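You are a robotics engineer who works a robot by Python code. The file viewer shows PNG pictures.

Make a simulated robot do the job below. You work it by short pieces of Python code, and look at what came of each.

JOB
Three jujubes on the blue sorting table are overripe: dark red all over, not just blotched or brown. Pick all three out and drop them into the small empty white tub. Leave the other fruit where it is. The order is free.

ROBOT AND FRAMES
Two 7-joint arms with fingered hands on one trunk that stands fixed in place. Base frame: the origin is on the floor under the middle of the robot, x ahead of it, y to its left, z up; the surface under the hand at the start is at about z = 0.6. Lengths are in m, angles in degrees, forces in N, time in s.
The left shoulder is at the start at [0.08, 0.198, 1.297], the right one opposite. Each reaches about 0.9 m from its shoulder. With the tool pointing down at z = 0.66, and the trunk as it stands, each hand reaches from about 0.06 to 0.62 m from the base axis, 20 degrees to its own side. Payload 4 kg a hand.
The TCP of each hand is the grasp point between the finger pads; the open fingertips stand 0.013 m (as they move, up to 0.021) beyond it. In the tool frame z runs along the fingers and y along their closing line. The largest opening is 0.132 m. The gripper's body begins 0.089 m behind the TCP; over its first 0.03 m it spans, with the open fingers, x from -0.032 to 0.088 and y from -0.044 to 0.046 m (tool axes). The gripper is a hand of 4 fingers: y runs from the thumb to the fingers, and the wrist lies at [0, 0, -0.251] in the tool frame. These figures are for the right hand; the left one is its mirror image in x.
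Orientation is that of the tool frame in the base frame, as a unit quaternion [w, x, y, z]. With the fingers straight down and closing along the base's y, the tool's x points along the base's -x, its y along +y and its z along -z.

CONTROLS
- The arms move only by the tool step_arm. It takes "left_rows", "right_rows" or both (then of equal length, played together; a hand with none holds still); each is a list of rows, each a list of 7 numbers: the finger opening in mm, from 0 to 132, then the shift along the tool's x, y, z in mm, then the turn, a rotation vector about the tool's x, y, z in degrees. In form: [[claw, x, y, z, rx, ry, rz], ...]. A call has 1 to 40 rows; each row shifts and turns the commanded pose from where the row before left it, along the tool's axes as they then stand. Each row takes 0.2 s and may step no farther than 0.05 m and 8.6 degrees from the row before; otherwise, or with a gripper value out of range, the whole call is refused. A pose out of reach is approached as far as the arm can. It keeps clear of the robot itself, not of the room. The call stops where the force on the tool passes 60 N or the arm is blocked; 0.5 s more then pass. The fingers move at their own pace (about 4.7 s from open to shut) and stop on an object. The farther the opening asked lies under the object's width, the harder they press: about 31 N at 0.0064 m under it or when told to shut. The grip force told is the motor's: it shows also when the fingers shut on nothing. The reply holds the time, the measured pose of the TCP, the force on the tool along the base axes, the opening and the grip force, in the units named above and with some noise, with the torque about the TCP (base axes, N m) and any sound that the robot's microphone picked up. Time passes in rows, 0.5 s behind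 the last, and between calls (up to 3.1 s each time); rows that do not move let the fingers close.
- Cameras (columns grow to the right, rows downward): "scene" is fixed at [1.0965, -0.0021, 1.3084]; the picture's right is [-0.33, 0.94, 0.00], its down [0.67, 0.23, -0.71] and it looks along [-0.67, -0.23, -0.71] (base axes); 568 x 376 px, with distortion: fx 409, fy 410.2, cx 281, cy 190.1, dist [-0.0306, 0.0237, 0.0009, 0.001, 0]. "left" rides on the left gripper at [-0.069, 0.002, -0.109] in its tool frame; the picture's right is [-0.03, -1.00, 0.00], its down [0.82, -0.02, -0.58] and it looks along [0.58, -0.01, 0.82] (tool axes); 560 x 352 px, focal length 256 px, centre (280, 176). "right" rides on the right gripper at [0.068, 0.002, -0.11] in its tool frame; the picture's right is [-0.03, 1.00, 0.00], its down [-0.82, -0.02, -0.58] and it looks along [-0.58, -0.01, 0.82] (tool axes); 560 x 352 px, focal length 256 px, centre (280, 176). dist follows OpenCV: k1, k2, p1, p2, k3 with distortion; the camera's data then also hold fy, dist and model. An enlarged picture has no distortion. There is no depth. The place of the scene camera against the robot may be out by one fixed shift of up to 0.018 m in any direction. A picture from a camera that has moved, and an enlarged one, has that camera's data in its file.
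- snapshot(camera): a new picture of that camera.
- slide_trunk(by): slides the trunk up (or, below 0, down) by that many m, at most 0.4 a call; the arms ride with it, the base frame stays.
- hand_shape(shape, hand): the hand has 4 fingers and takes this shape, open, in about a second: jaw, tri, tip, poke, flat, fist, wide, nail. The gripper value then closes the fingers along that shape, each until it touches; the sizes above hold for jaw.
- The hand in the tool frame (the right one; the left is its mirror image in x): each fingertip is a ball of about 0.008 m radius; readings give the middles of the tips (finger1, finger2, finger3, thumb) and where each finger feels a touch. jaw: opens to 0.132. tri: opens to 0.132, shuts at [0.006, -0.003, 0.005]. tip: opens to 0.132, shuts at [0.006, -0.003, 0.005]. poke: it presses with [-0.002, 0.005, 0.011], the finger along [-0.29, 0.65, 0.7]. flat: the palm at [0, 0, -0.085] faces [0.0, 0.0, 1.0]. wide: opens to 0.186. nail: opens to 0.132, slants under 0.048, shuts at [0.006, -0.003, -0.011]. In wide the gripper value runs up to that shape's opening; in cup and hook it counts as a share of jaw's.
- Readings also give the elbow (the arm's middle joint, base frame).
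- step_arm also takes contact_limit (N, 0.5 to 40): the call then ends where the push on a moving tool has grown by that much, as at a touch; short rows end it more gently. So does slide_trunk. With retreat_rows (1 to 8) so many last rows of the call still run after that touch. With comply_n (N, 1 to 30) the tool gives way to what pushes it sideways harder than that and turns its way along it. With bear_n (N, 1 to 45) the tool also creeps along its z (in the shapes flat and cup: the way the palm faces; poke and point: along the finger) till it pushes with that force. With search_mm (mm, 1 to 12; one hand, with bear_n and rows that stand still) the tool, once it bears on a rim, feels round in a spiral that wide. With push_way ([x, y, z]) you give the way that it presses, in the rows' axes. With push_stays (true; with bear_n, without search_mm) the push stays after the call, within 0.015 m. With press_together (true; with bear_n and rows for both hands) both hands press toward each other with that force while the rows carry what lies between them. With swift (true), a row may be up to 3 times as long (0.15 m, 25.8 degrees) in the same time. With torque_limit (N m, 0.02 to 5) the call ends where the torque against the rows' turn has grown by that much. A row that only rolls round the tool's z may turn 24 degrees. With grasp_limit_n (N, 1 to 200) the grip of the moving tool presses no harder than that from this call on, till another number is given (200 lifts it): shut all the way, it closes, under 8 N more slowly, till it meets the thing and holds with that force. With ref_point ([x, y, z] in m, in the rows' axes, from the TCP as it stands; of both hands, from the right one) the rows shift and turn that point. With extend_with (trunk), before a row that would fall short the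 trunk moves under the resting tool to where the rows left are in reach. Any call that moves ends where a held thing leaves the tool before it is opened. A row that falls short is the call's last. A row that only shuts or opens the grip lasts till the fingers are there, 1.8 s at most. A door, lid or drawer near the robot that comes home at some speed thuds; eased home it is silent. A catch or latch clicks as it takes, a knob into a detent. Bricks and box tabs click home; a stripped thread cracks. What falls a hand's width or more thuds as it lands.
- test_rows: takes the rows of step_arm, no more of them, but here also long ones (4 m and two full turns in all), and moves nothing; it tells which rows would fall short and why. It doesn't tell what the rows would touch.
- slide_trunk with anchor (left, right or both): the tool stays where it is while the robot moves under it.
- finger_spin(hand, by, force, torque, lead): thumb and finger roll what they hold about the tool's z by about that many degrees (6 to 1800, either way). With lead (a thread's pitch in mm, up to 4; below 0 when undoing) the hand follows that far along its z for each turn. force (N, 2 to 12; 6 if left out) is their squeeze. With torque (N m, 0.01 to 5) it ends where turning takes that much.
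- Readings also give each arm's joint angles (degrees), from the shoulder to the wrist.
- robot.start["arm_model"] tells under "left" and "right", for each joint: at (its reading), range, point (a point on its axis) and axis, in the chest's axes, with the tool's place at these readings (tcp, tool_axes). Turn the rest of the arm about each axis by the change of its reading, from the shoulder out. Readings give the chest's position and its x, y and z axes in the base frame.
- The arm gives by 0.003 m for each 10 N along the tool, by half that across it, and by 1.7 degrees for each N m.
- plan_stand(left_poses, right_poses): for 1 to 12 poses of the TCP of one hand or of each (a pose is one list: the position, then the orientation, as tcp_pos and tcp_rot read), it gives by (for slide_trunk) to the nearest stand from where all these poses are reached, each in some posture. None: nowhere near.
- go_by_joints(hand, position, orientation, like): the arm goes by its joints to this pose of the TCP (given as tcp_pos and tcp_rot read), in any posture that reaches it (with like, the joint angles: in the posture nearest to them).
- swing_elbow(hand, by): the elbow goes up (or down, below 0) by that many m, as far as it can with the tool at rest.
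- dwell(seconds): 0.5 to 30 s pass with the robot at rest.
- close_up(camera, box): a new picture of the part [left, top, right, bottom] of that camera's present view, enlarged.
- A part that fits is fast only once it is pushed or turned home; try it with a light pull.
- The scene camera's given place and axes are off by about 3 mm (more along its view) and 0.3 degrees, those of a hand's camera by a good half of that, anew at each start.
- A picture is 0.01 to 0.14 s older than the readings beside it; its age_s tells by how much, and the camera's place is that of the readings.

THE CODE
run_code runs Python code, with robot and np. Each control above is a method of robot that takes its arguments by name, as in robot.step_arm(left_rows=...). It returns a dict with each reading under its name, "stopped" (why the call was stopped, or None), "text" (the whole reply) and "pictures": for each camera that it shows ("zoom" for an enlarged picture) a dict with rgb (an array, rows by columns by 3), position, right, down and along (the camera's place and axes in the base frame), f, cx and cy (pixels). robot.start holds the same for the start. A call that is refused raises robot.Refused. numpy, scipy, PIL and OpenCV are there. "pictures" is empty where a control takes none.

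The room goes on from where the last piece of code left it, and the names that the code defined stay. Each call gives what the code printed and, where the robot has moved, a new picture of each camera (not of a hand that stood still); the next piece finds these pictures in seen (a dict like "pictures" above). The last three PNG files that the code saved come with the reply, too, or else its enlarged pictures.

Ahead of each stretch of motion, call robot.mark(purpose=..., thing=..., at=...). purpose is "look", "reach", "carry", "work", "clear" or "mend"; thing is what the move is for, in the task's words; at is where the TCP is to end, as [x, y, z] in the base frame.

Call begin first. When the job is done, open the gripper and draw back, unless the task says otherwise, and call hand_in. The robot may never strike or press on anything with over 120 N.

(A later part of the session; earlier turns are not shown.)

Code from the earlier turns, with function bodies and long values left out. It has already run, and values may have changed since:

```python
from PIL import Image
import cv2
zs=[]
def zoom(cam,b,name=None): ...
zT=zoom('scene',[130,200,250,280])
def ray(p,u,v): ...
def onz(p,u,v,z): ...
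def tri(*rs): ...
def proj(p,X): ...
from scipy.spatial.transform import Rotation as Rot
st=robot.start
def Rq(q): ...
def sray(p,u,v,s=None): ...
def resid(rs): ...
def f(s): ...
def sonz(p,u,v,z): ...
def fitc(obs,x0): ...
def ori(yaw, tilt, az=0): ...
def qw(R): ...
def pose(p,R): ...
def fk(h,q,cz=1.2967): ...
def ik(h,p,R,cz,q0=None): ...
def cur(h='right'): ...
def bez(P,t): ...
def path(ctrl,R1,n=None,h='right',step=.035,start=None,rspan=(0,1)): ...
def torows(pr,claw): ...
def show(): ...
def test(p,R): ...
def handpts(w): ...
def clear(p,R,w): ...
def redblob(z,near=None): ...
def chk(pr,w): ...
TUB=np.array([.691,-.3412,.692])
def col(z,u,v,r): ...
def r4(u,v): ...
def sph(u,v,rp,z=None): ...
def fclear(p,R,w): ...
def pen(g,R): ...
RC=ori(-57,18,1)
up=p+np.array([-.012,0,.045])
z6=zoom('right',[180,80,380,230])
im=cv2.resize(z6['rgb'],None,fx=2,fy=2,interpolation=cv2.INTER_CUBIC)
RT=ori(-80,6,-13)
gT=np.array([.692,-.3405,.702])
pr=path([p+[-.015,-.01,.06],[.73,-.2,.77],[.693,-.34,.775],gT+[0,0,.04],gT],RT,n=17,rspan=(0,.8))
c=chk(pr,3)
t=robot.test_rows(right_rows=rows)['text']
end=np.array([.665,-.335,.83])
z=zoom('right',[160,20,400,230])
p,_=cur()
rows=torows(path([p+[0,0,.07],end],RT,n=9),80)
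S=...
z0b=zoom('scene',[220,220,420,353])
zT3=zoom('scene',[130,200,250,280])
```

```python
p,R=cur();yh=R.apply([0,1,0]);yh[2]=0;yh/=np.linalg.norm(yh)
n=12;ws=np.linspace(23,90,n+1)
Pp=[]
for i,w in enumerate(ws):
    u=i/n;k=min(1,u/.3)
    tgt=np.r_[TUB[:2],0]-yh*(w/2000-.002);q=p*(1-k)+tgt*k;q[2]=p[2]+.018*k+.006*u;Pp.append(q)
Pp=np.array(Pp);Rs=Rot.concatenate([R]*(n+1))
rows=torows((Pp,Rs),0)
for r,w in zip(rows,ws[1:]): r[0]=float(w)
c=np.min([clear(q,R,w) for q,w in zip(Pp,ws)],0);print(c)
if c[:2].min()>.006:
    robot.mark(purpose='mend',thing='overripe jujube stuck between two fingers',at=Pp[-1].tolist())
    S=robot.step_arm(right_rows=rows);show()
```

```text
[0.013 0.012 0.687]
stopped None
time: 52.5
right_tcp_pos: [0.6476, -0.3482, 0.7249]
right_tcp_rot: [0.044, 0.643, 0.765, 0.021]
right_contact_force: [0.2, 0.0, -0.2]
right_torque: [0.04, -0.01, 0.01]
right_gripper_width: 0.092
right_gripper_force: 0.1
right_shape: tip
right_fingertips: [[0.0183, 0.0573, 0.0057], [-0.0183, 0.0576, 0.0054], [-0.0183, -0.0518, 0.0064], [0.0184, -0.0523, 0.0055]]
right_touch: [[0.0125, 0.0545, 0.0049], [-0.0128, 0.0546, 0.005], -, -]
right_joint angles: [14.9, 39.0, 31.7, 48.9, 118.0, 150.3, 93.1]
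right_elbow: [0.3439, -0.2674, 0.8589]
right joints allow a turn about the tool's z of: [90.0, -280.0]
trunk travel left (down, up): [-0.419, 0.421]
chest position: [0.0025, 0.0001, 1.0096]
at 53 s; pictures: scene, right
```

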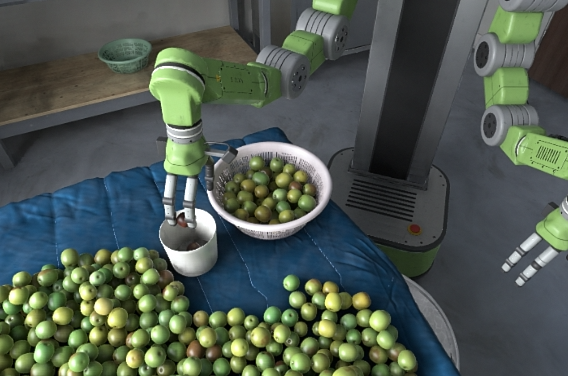

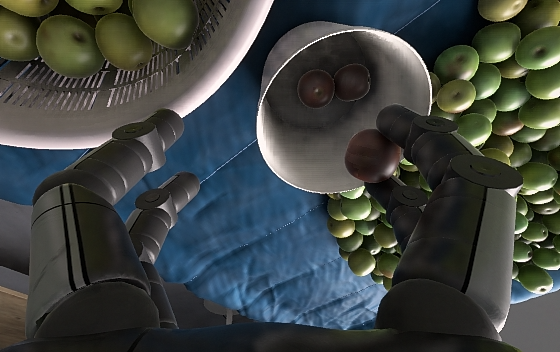

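```python
g=lambda z:(255*(z['rgb']/255.)**.65).astype(np.uint8)
a=zoom('right',[320,95,480,215]);a2=zoom('scene',[140,185,234,247])
S=robot.dwell(seconds=2);show()
b=zoom('right',[320,95,480,215]);b2=zoom('scene',[140,185,234,247])
Image.fromarray(np.hstack([g(a),g(b)])).save('a.png');Image.fromarray(np.hstack([g(a2),g(b2)])).save('b.png')
```

```text
stopped None
time: 55.1
right_tcp_pos: [0.6476, -0.3484, 0.725]
right_tcp_rot: [0.044, 0.643, 0.765, 0.021]
right_contact_force: [-0.2, 0.0, 1.0]
right_mean force: [-0.07, 0.14, -0.12]
right_torque: [0.0, -0.04, -0.01]
right_gripper_width: 0.0897
right_gripper_force: 0.0
right_shape: tip
right_fingertips: [[0.0178, 0.0525, 0.0049], [-0.018, 0.0526, 0.0049], [-0.0183, -0.0518, 0.0064], [0.0173, -0.0526, 0.0049]]
right_touch: [[0.013, 0.0492, 0.0057], [-0.0126, 0.0509, 0.0053], -, -]
right_joint angles: [14.9, 39.0, 31.7, 48.8, 118.0, 150.4, 93.1]
right_elbow: [0.3439, -0.2674, 0.8589]
trunk travel left (down, up): [-0.419, 0.421]
chest position: [0.0025, 0.0001, 1.0096]
at 55 s; pictures: scene, right, a.png, b.png
```

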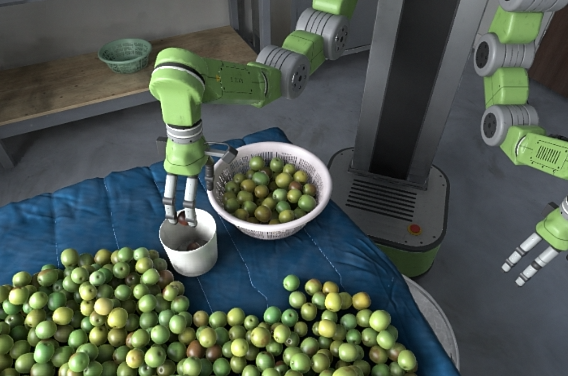

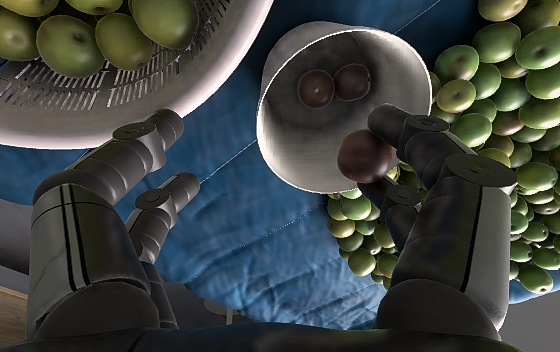

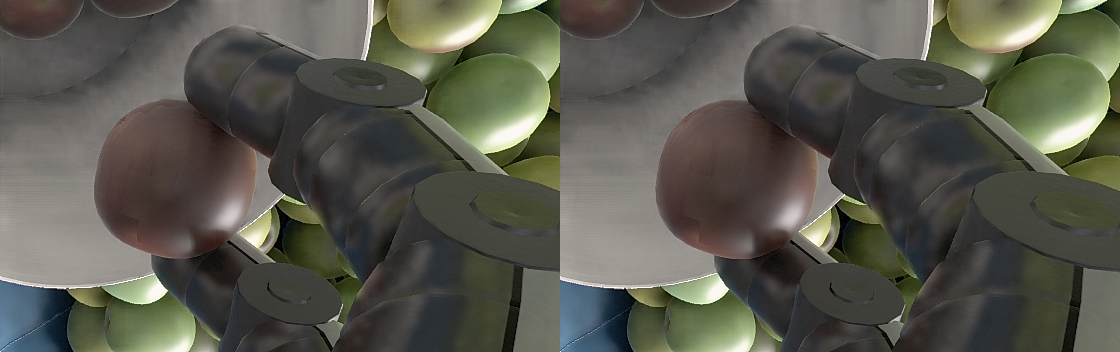

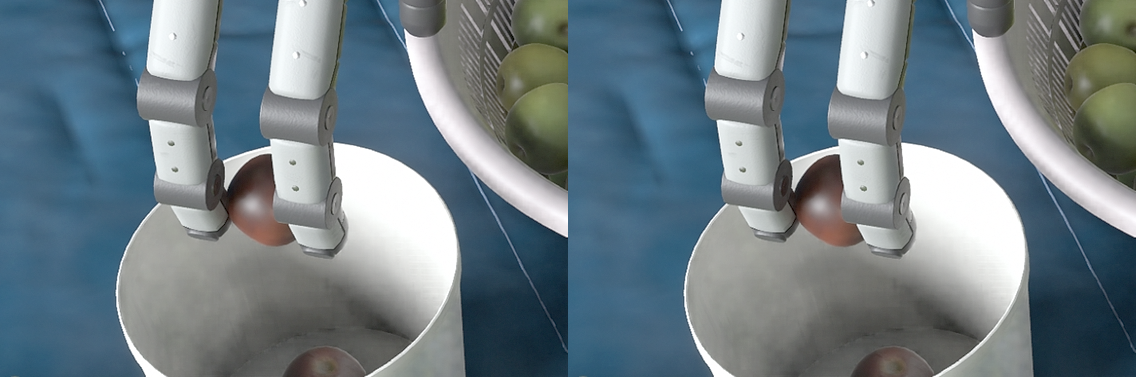

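```python
zt=zoom('right',[240,10,450,200],'a.png')
pp=seen['right']
f1=onz(pp,316,88,.618);f2=onz(pp,352,81,.618);print(f1,f2)
print('rim',fitc([(onz,pp,[(257,122),(345,29),(431,85),(330,192),(283,63),(280,172)]),(sonz,zT3,[(139,157),(293,38),(406,121),(248,241)])],[.69,-.34,.69,.05]))
Xs=tri(ray(b,176,179),sray(b2,843-568,200));print(Xs)
p,R=cur();ft=R.inv().apply(Xs[0]-p);print(ft)
print('base',[sonz(zT3,u,v,.6) for u,v in[(290,358),(412,280),(205,315)]])
```

```text
[ 0.687 -0.34   0.618] [ 0.717 -0.331  0.618]
rim (array([ 0.691, -0.341,  0.69 ,  0.054]), np.float64(0.0014453614740616617))
(array([ 0.692, -0.341,  0.723]), [0.0004, 0.0004])
[-0.     0.044  0.006]
base [array([ 0.737, -0.327,  0.6  ]), array([ 0.683, -0.296,  0.6  ]), array([ 0.729, -0.372,  0.6  ])]
at 55 s; pictures: a.png
```

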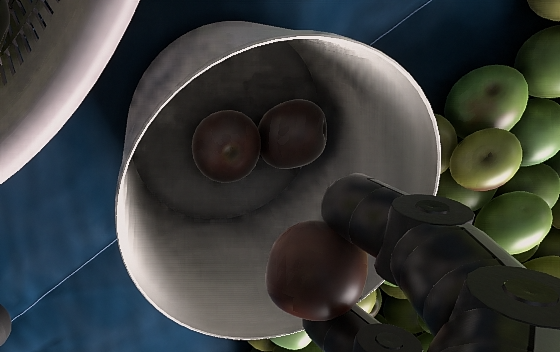

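```python
for y in(-80,-70,-60,-50):
    R1=ori(y,6,-13);tg=np.array([.687,-.340,.638])-R1.apply(ft)
    print(y,tg,np.min([clear(tg+[0,0,h],R1,90) for h in np.linspace(0,.08,17)],0))
R1=ori(-58,6,-13);tg=np.array([.687,-.340,.638])-R1.apply(ft)
pr=path([tg+[0,0,.08],tg+[0,0,.07],tg+[0,0,.022]],R1,n=9,rspan=(0,.5))
c=chk(pr,90);rows=torows(pr,90);print(c)
t=robot.test_rows(right_rows=rows)['text'];print(t)
if t.startswith('every') and c[:2].min()>.01:
    robot.mark(purpose='mend',thing='overripe jujube stuck between two fingers',at=tg.tolist())
    S=robot.step_arm(right_rows=rows);show()
    if not S['stopped']:
        S=robot.step_arm(right_rows=torows(path([tg+[0,0,.018],tg],R1,n=5),90),contact_limit=4);show()
zz=zoom('right',[280,80,480,230]);Image.fromarray(g(zz)).save('a.png')
```

```text
-80 [ 0.643 -0.347  0.64 ] [-0.008  0.02   0.621]
-70 [ 0.645 -0.355  0.64 ] [-0.008  0.018  0.621]
-60 [ 0.648 -0.362  0.641] [0.003 0.017 0.622]
-50 [ 0.652 -0.368  0.641] [0.02  0.015 0.623]
[0.008 0.018 0.644]
every row is in reach
right fingertips at the last pose, as now bent (base frame): [[0.684, -0.319, 0.66], [0.704, -0.349, 0.663], [0.615, -0.404, 0.654], [0.595, -0.374, 0.652]]
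at 55 s; pictures: scene, a.png
```

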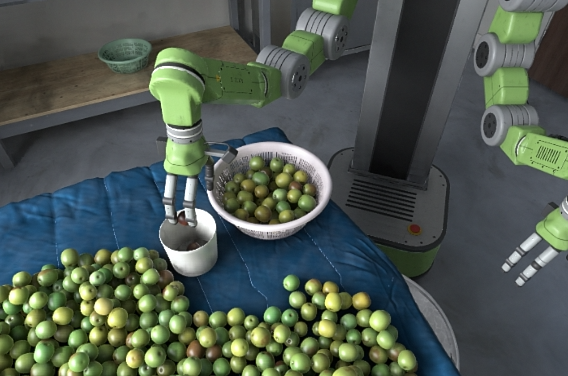

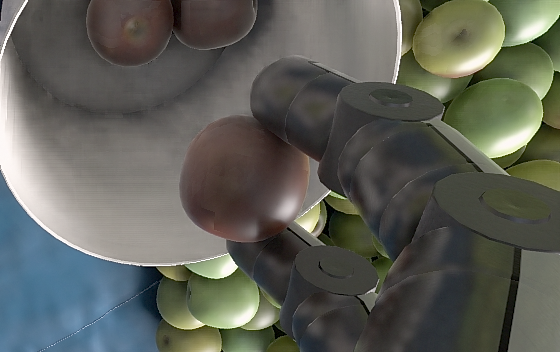

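```python
R1=ori(-48,6,-13);tg=np.array([.687,-.340,.638])-R1.apply(ft)
pr=path([tg+[0,0,.085],tg+[0,0,.075],tg+[0,0,.022]],R1,n=11,rspan=(0,.5))
c=chk(pr,90);rows=torows(pr,90);print(c,np.abs(rows).max(0))
t=robot.test_rows(right_rows=rows)['text'];print(t)
if t.startswith('every') and c[:2].min()>.01:
    robot.mark(purpose='mend',thing='overripe jujube stuck between two fingers',at=tg.tolist())
    S=robot.step_arm(right_rows=rows);show()
    if not S['stopped']:
        S=robot.step_arm(right_rows=torows(path([tg+[0,0,.018],tg],R1,n=5),90),contact_limit=4);show()
zz=zoom('right',[280,80,480,230]);Image.fromarray(g(zz)).save('a.png')
```

```text
[0.013 0.017 0.646] [90.     5.729  1.1    8.524  0.094  0.033  7.136]
every row is in reach
right fingertips at the last pose, as now bent (base frame): [[0.681, -0.319, 0.66], [0.705, -0.345, 0.663], [0.628, -0.416, 0.656], [0.603, -0.39, 0.653]]
stopped None
time: 58.4
right_tcp_pos: [0.6544, -0.3698, 0.6629]
right_tcp_rot: [0.052, 0.406, 0.912, 0.009]
right_contact_force: [0.5, -0.5, 0.2]
right_torque: [-0.02, 0.04, 0.0]
right_gripper_width: 0.0911
right_gripper_force: 0.1
right_shape: tip
right_fingertips: [[0.0182, 0.0526, 0.0065], [-0.018, 0.0526, 0.0049], [-0.0183, -0.0518, 0.0064], [0.0173, -0.0526, 0.0049]]
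right_touch: [[0.0131, 0.0509, 0.0051], [-0.014, 0.051, 0.0049], -, -]
right_joint angles: [16.8, 39.4, 24.2, 47.6, 131.5, 132.9, 72.4]
right_elbow: [0.3415, -0.2743, 0.8353]
right joints allow a turn about the tool's z of: [100.0, -250.0]
trunk travel left (down, up): [-0.419, 0.421]
chest position: [0.0025, -0.0, 1.0096]
stopped None
time: 59.9
right_tcp_pos: [0.6513, -0.3672, 0.6412]
right_tcp_rot: [0.051, 0.406, 0.912, 0.009]
right_contact_force: [0.5, 1.3, -0.3]
right_torque: [-0.01, -0.02, -0.01]
right_gripper_width: 0.0898
right_gripper_force: 0.0
right_shape: tip
right_fingertips: [[0.0184, 0.0531, 0.005], [-0.018, 0.0526, 0.0049], [-0.0183, -0.0518, 0.0064], [0.0173, -0.0526, 0.0049]]
right_joint angles: [16.7, 38.5, 21.9, 48.7, 133.9, 129.2, 74.8]
right_elbow: [0.3363, -0.2768, 0.8262]
right joints allow a turn about the tool's z of: [100.0, -260.0]
trunk travel left (down, up): [-0.419, 0.421]
chest position: [0.0026, -0.0, 1.0096]
at 60 s; pictures: scene, right, a.png
```

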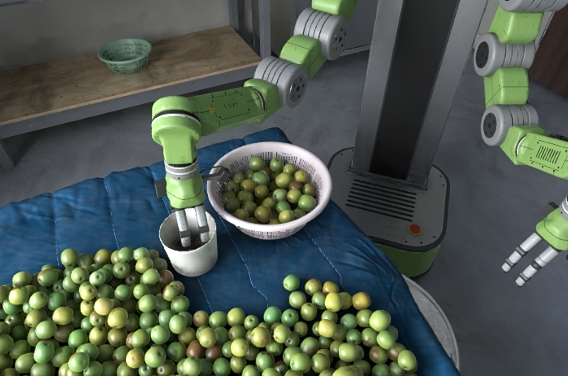

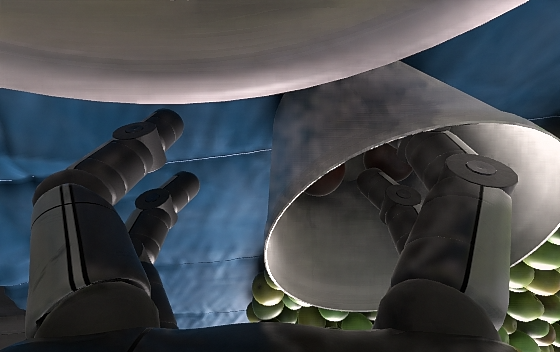

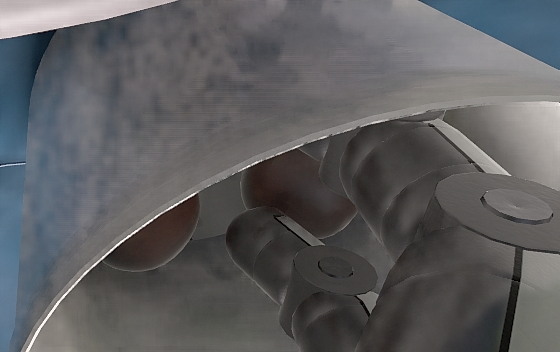

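```python
p,R=cur();end=p+[-.008,0,.16]
pr=path([p+[0,0,.1],end],R1,n=8);print(chk(pr,90))
rows=torows(pr,90)
for r in rows[4:]: r[0]=120
robot.mark(purpose='clear',thing='small white tub',at=end.tolist())
S=robot.step_arm(right_rows=rows);show()
zz=zoom('right',[240,10,420,140]);Image.fromarray(g(zz)).save('a.png')
fin=robot.snapshot(camera='scene')['pictures']['scene']['rgb'];ini=st['pictures']['scene']['rgb']
d=np.clip(np.abs(fin.astype(int)-ini)*3,0,255).astype(np.uint8)
Image.fromarray(cv2.resize(np.vstack([ini[130:,:480],fin[130:,:480],d[130:,:480]]),None,fx=1.7,fy=1.7,interpolation=cv2.INTER_CUBIC)).save('b.png')
```

```text
[0.021 0.012 0.624]
stopped None
time: 62.0
right_tcp_pos: [0.6424, -0.3677, 0.8011]
right_tcp_rot: [0.05, 0.406, 0.912, 0.013]
right_contact_force: [0.9, -0.1, 0.8]
right_torque: [-0.03, -0.03, -0.03]
right_gripper_width: 0.1203
right_gripper_force: 0.1
right_shape: tip
right_fingertips: [[0.0183, 0.0676, 0.005], [-0.0174, 0.0676, 0.0047], [-0.0183, -0.0675, 0.0054], [0.019, -0.0684, 0.0065]]
right_joint angles: [17.2, 42.4, 46.5, 33.1, 113.7, 156.3, 54.1]
right_elbow: [0.3525, -0.2808, 0.9211]
right joints allow a turn about the tool's z of: [120.0, -240.0]
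trunk travel left (down, up): [-0.419, 0.421]
chest position: [0.0022, 0.0004, 1.0131]
at 62 s; pictures: scene, right, a.png, b.png
```

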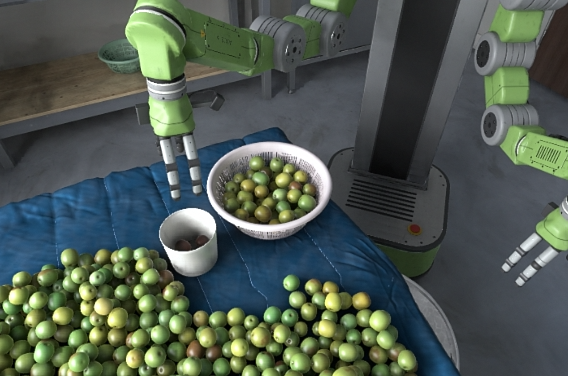

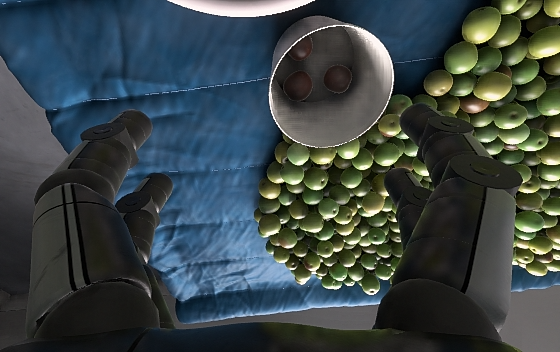

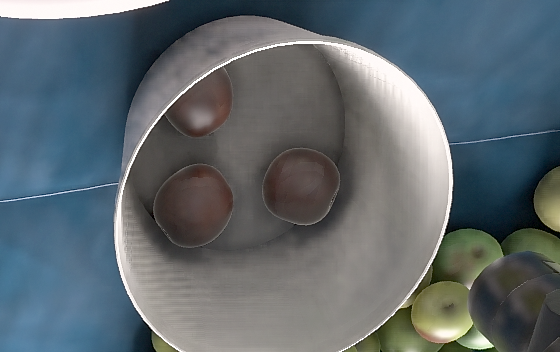

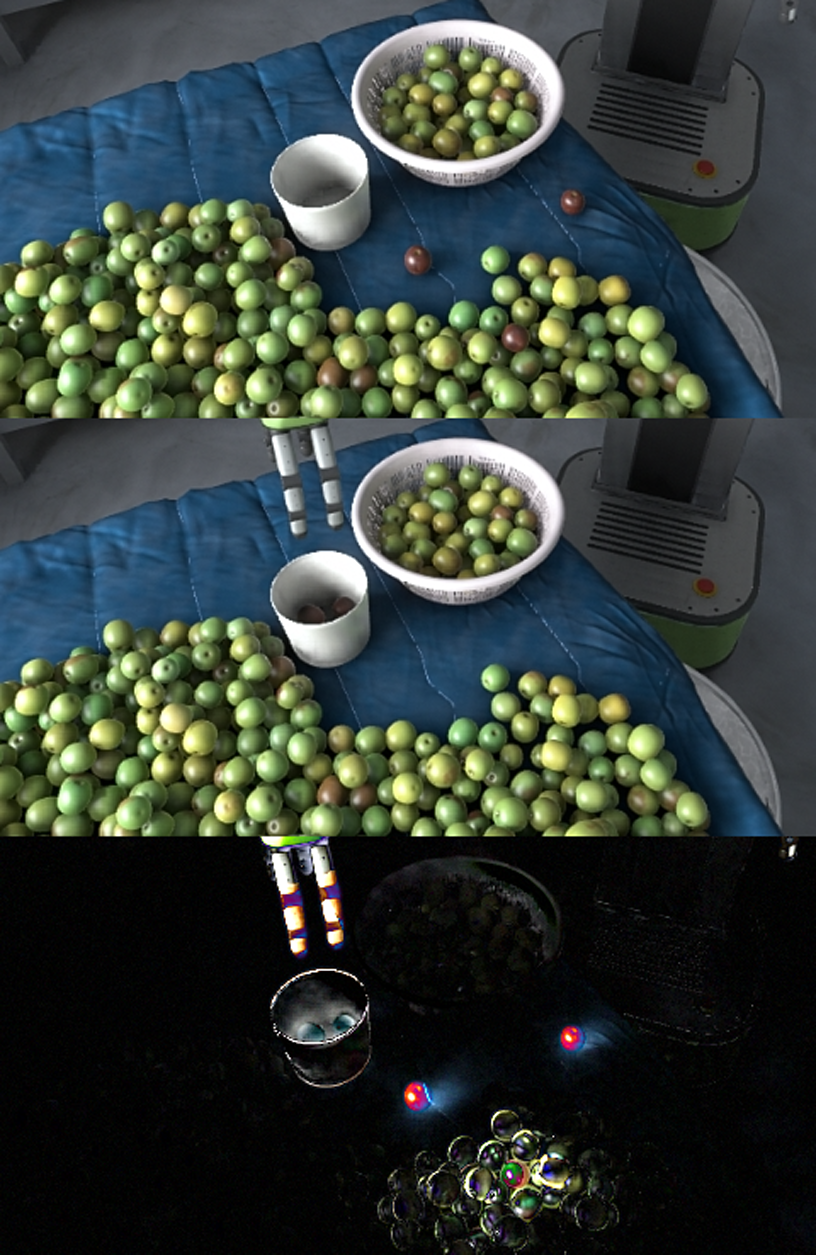

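Request:
hand_in()

```text
Handed in.
```

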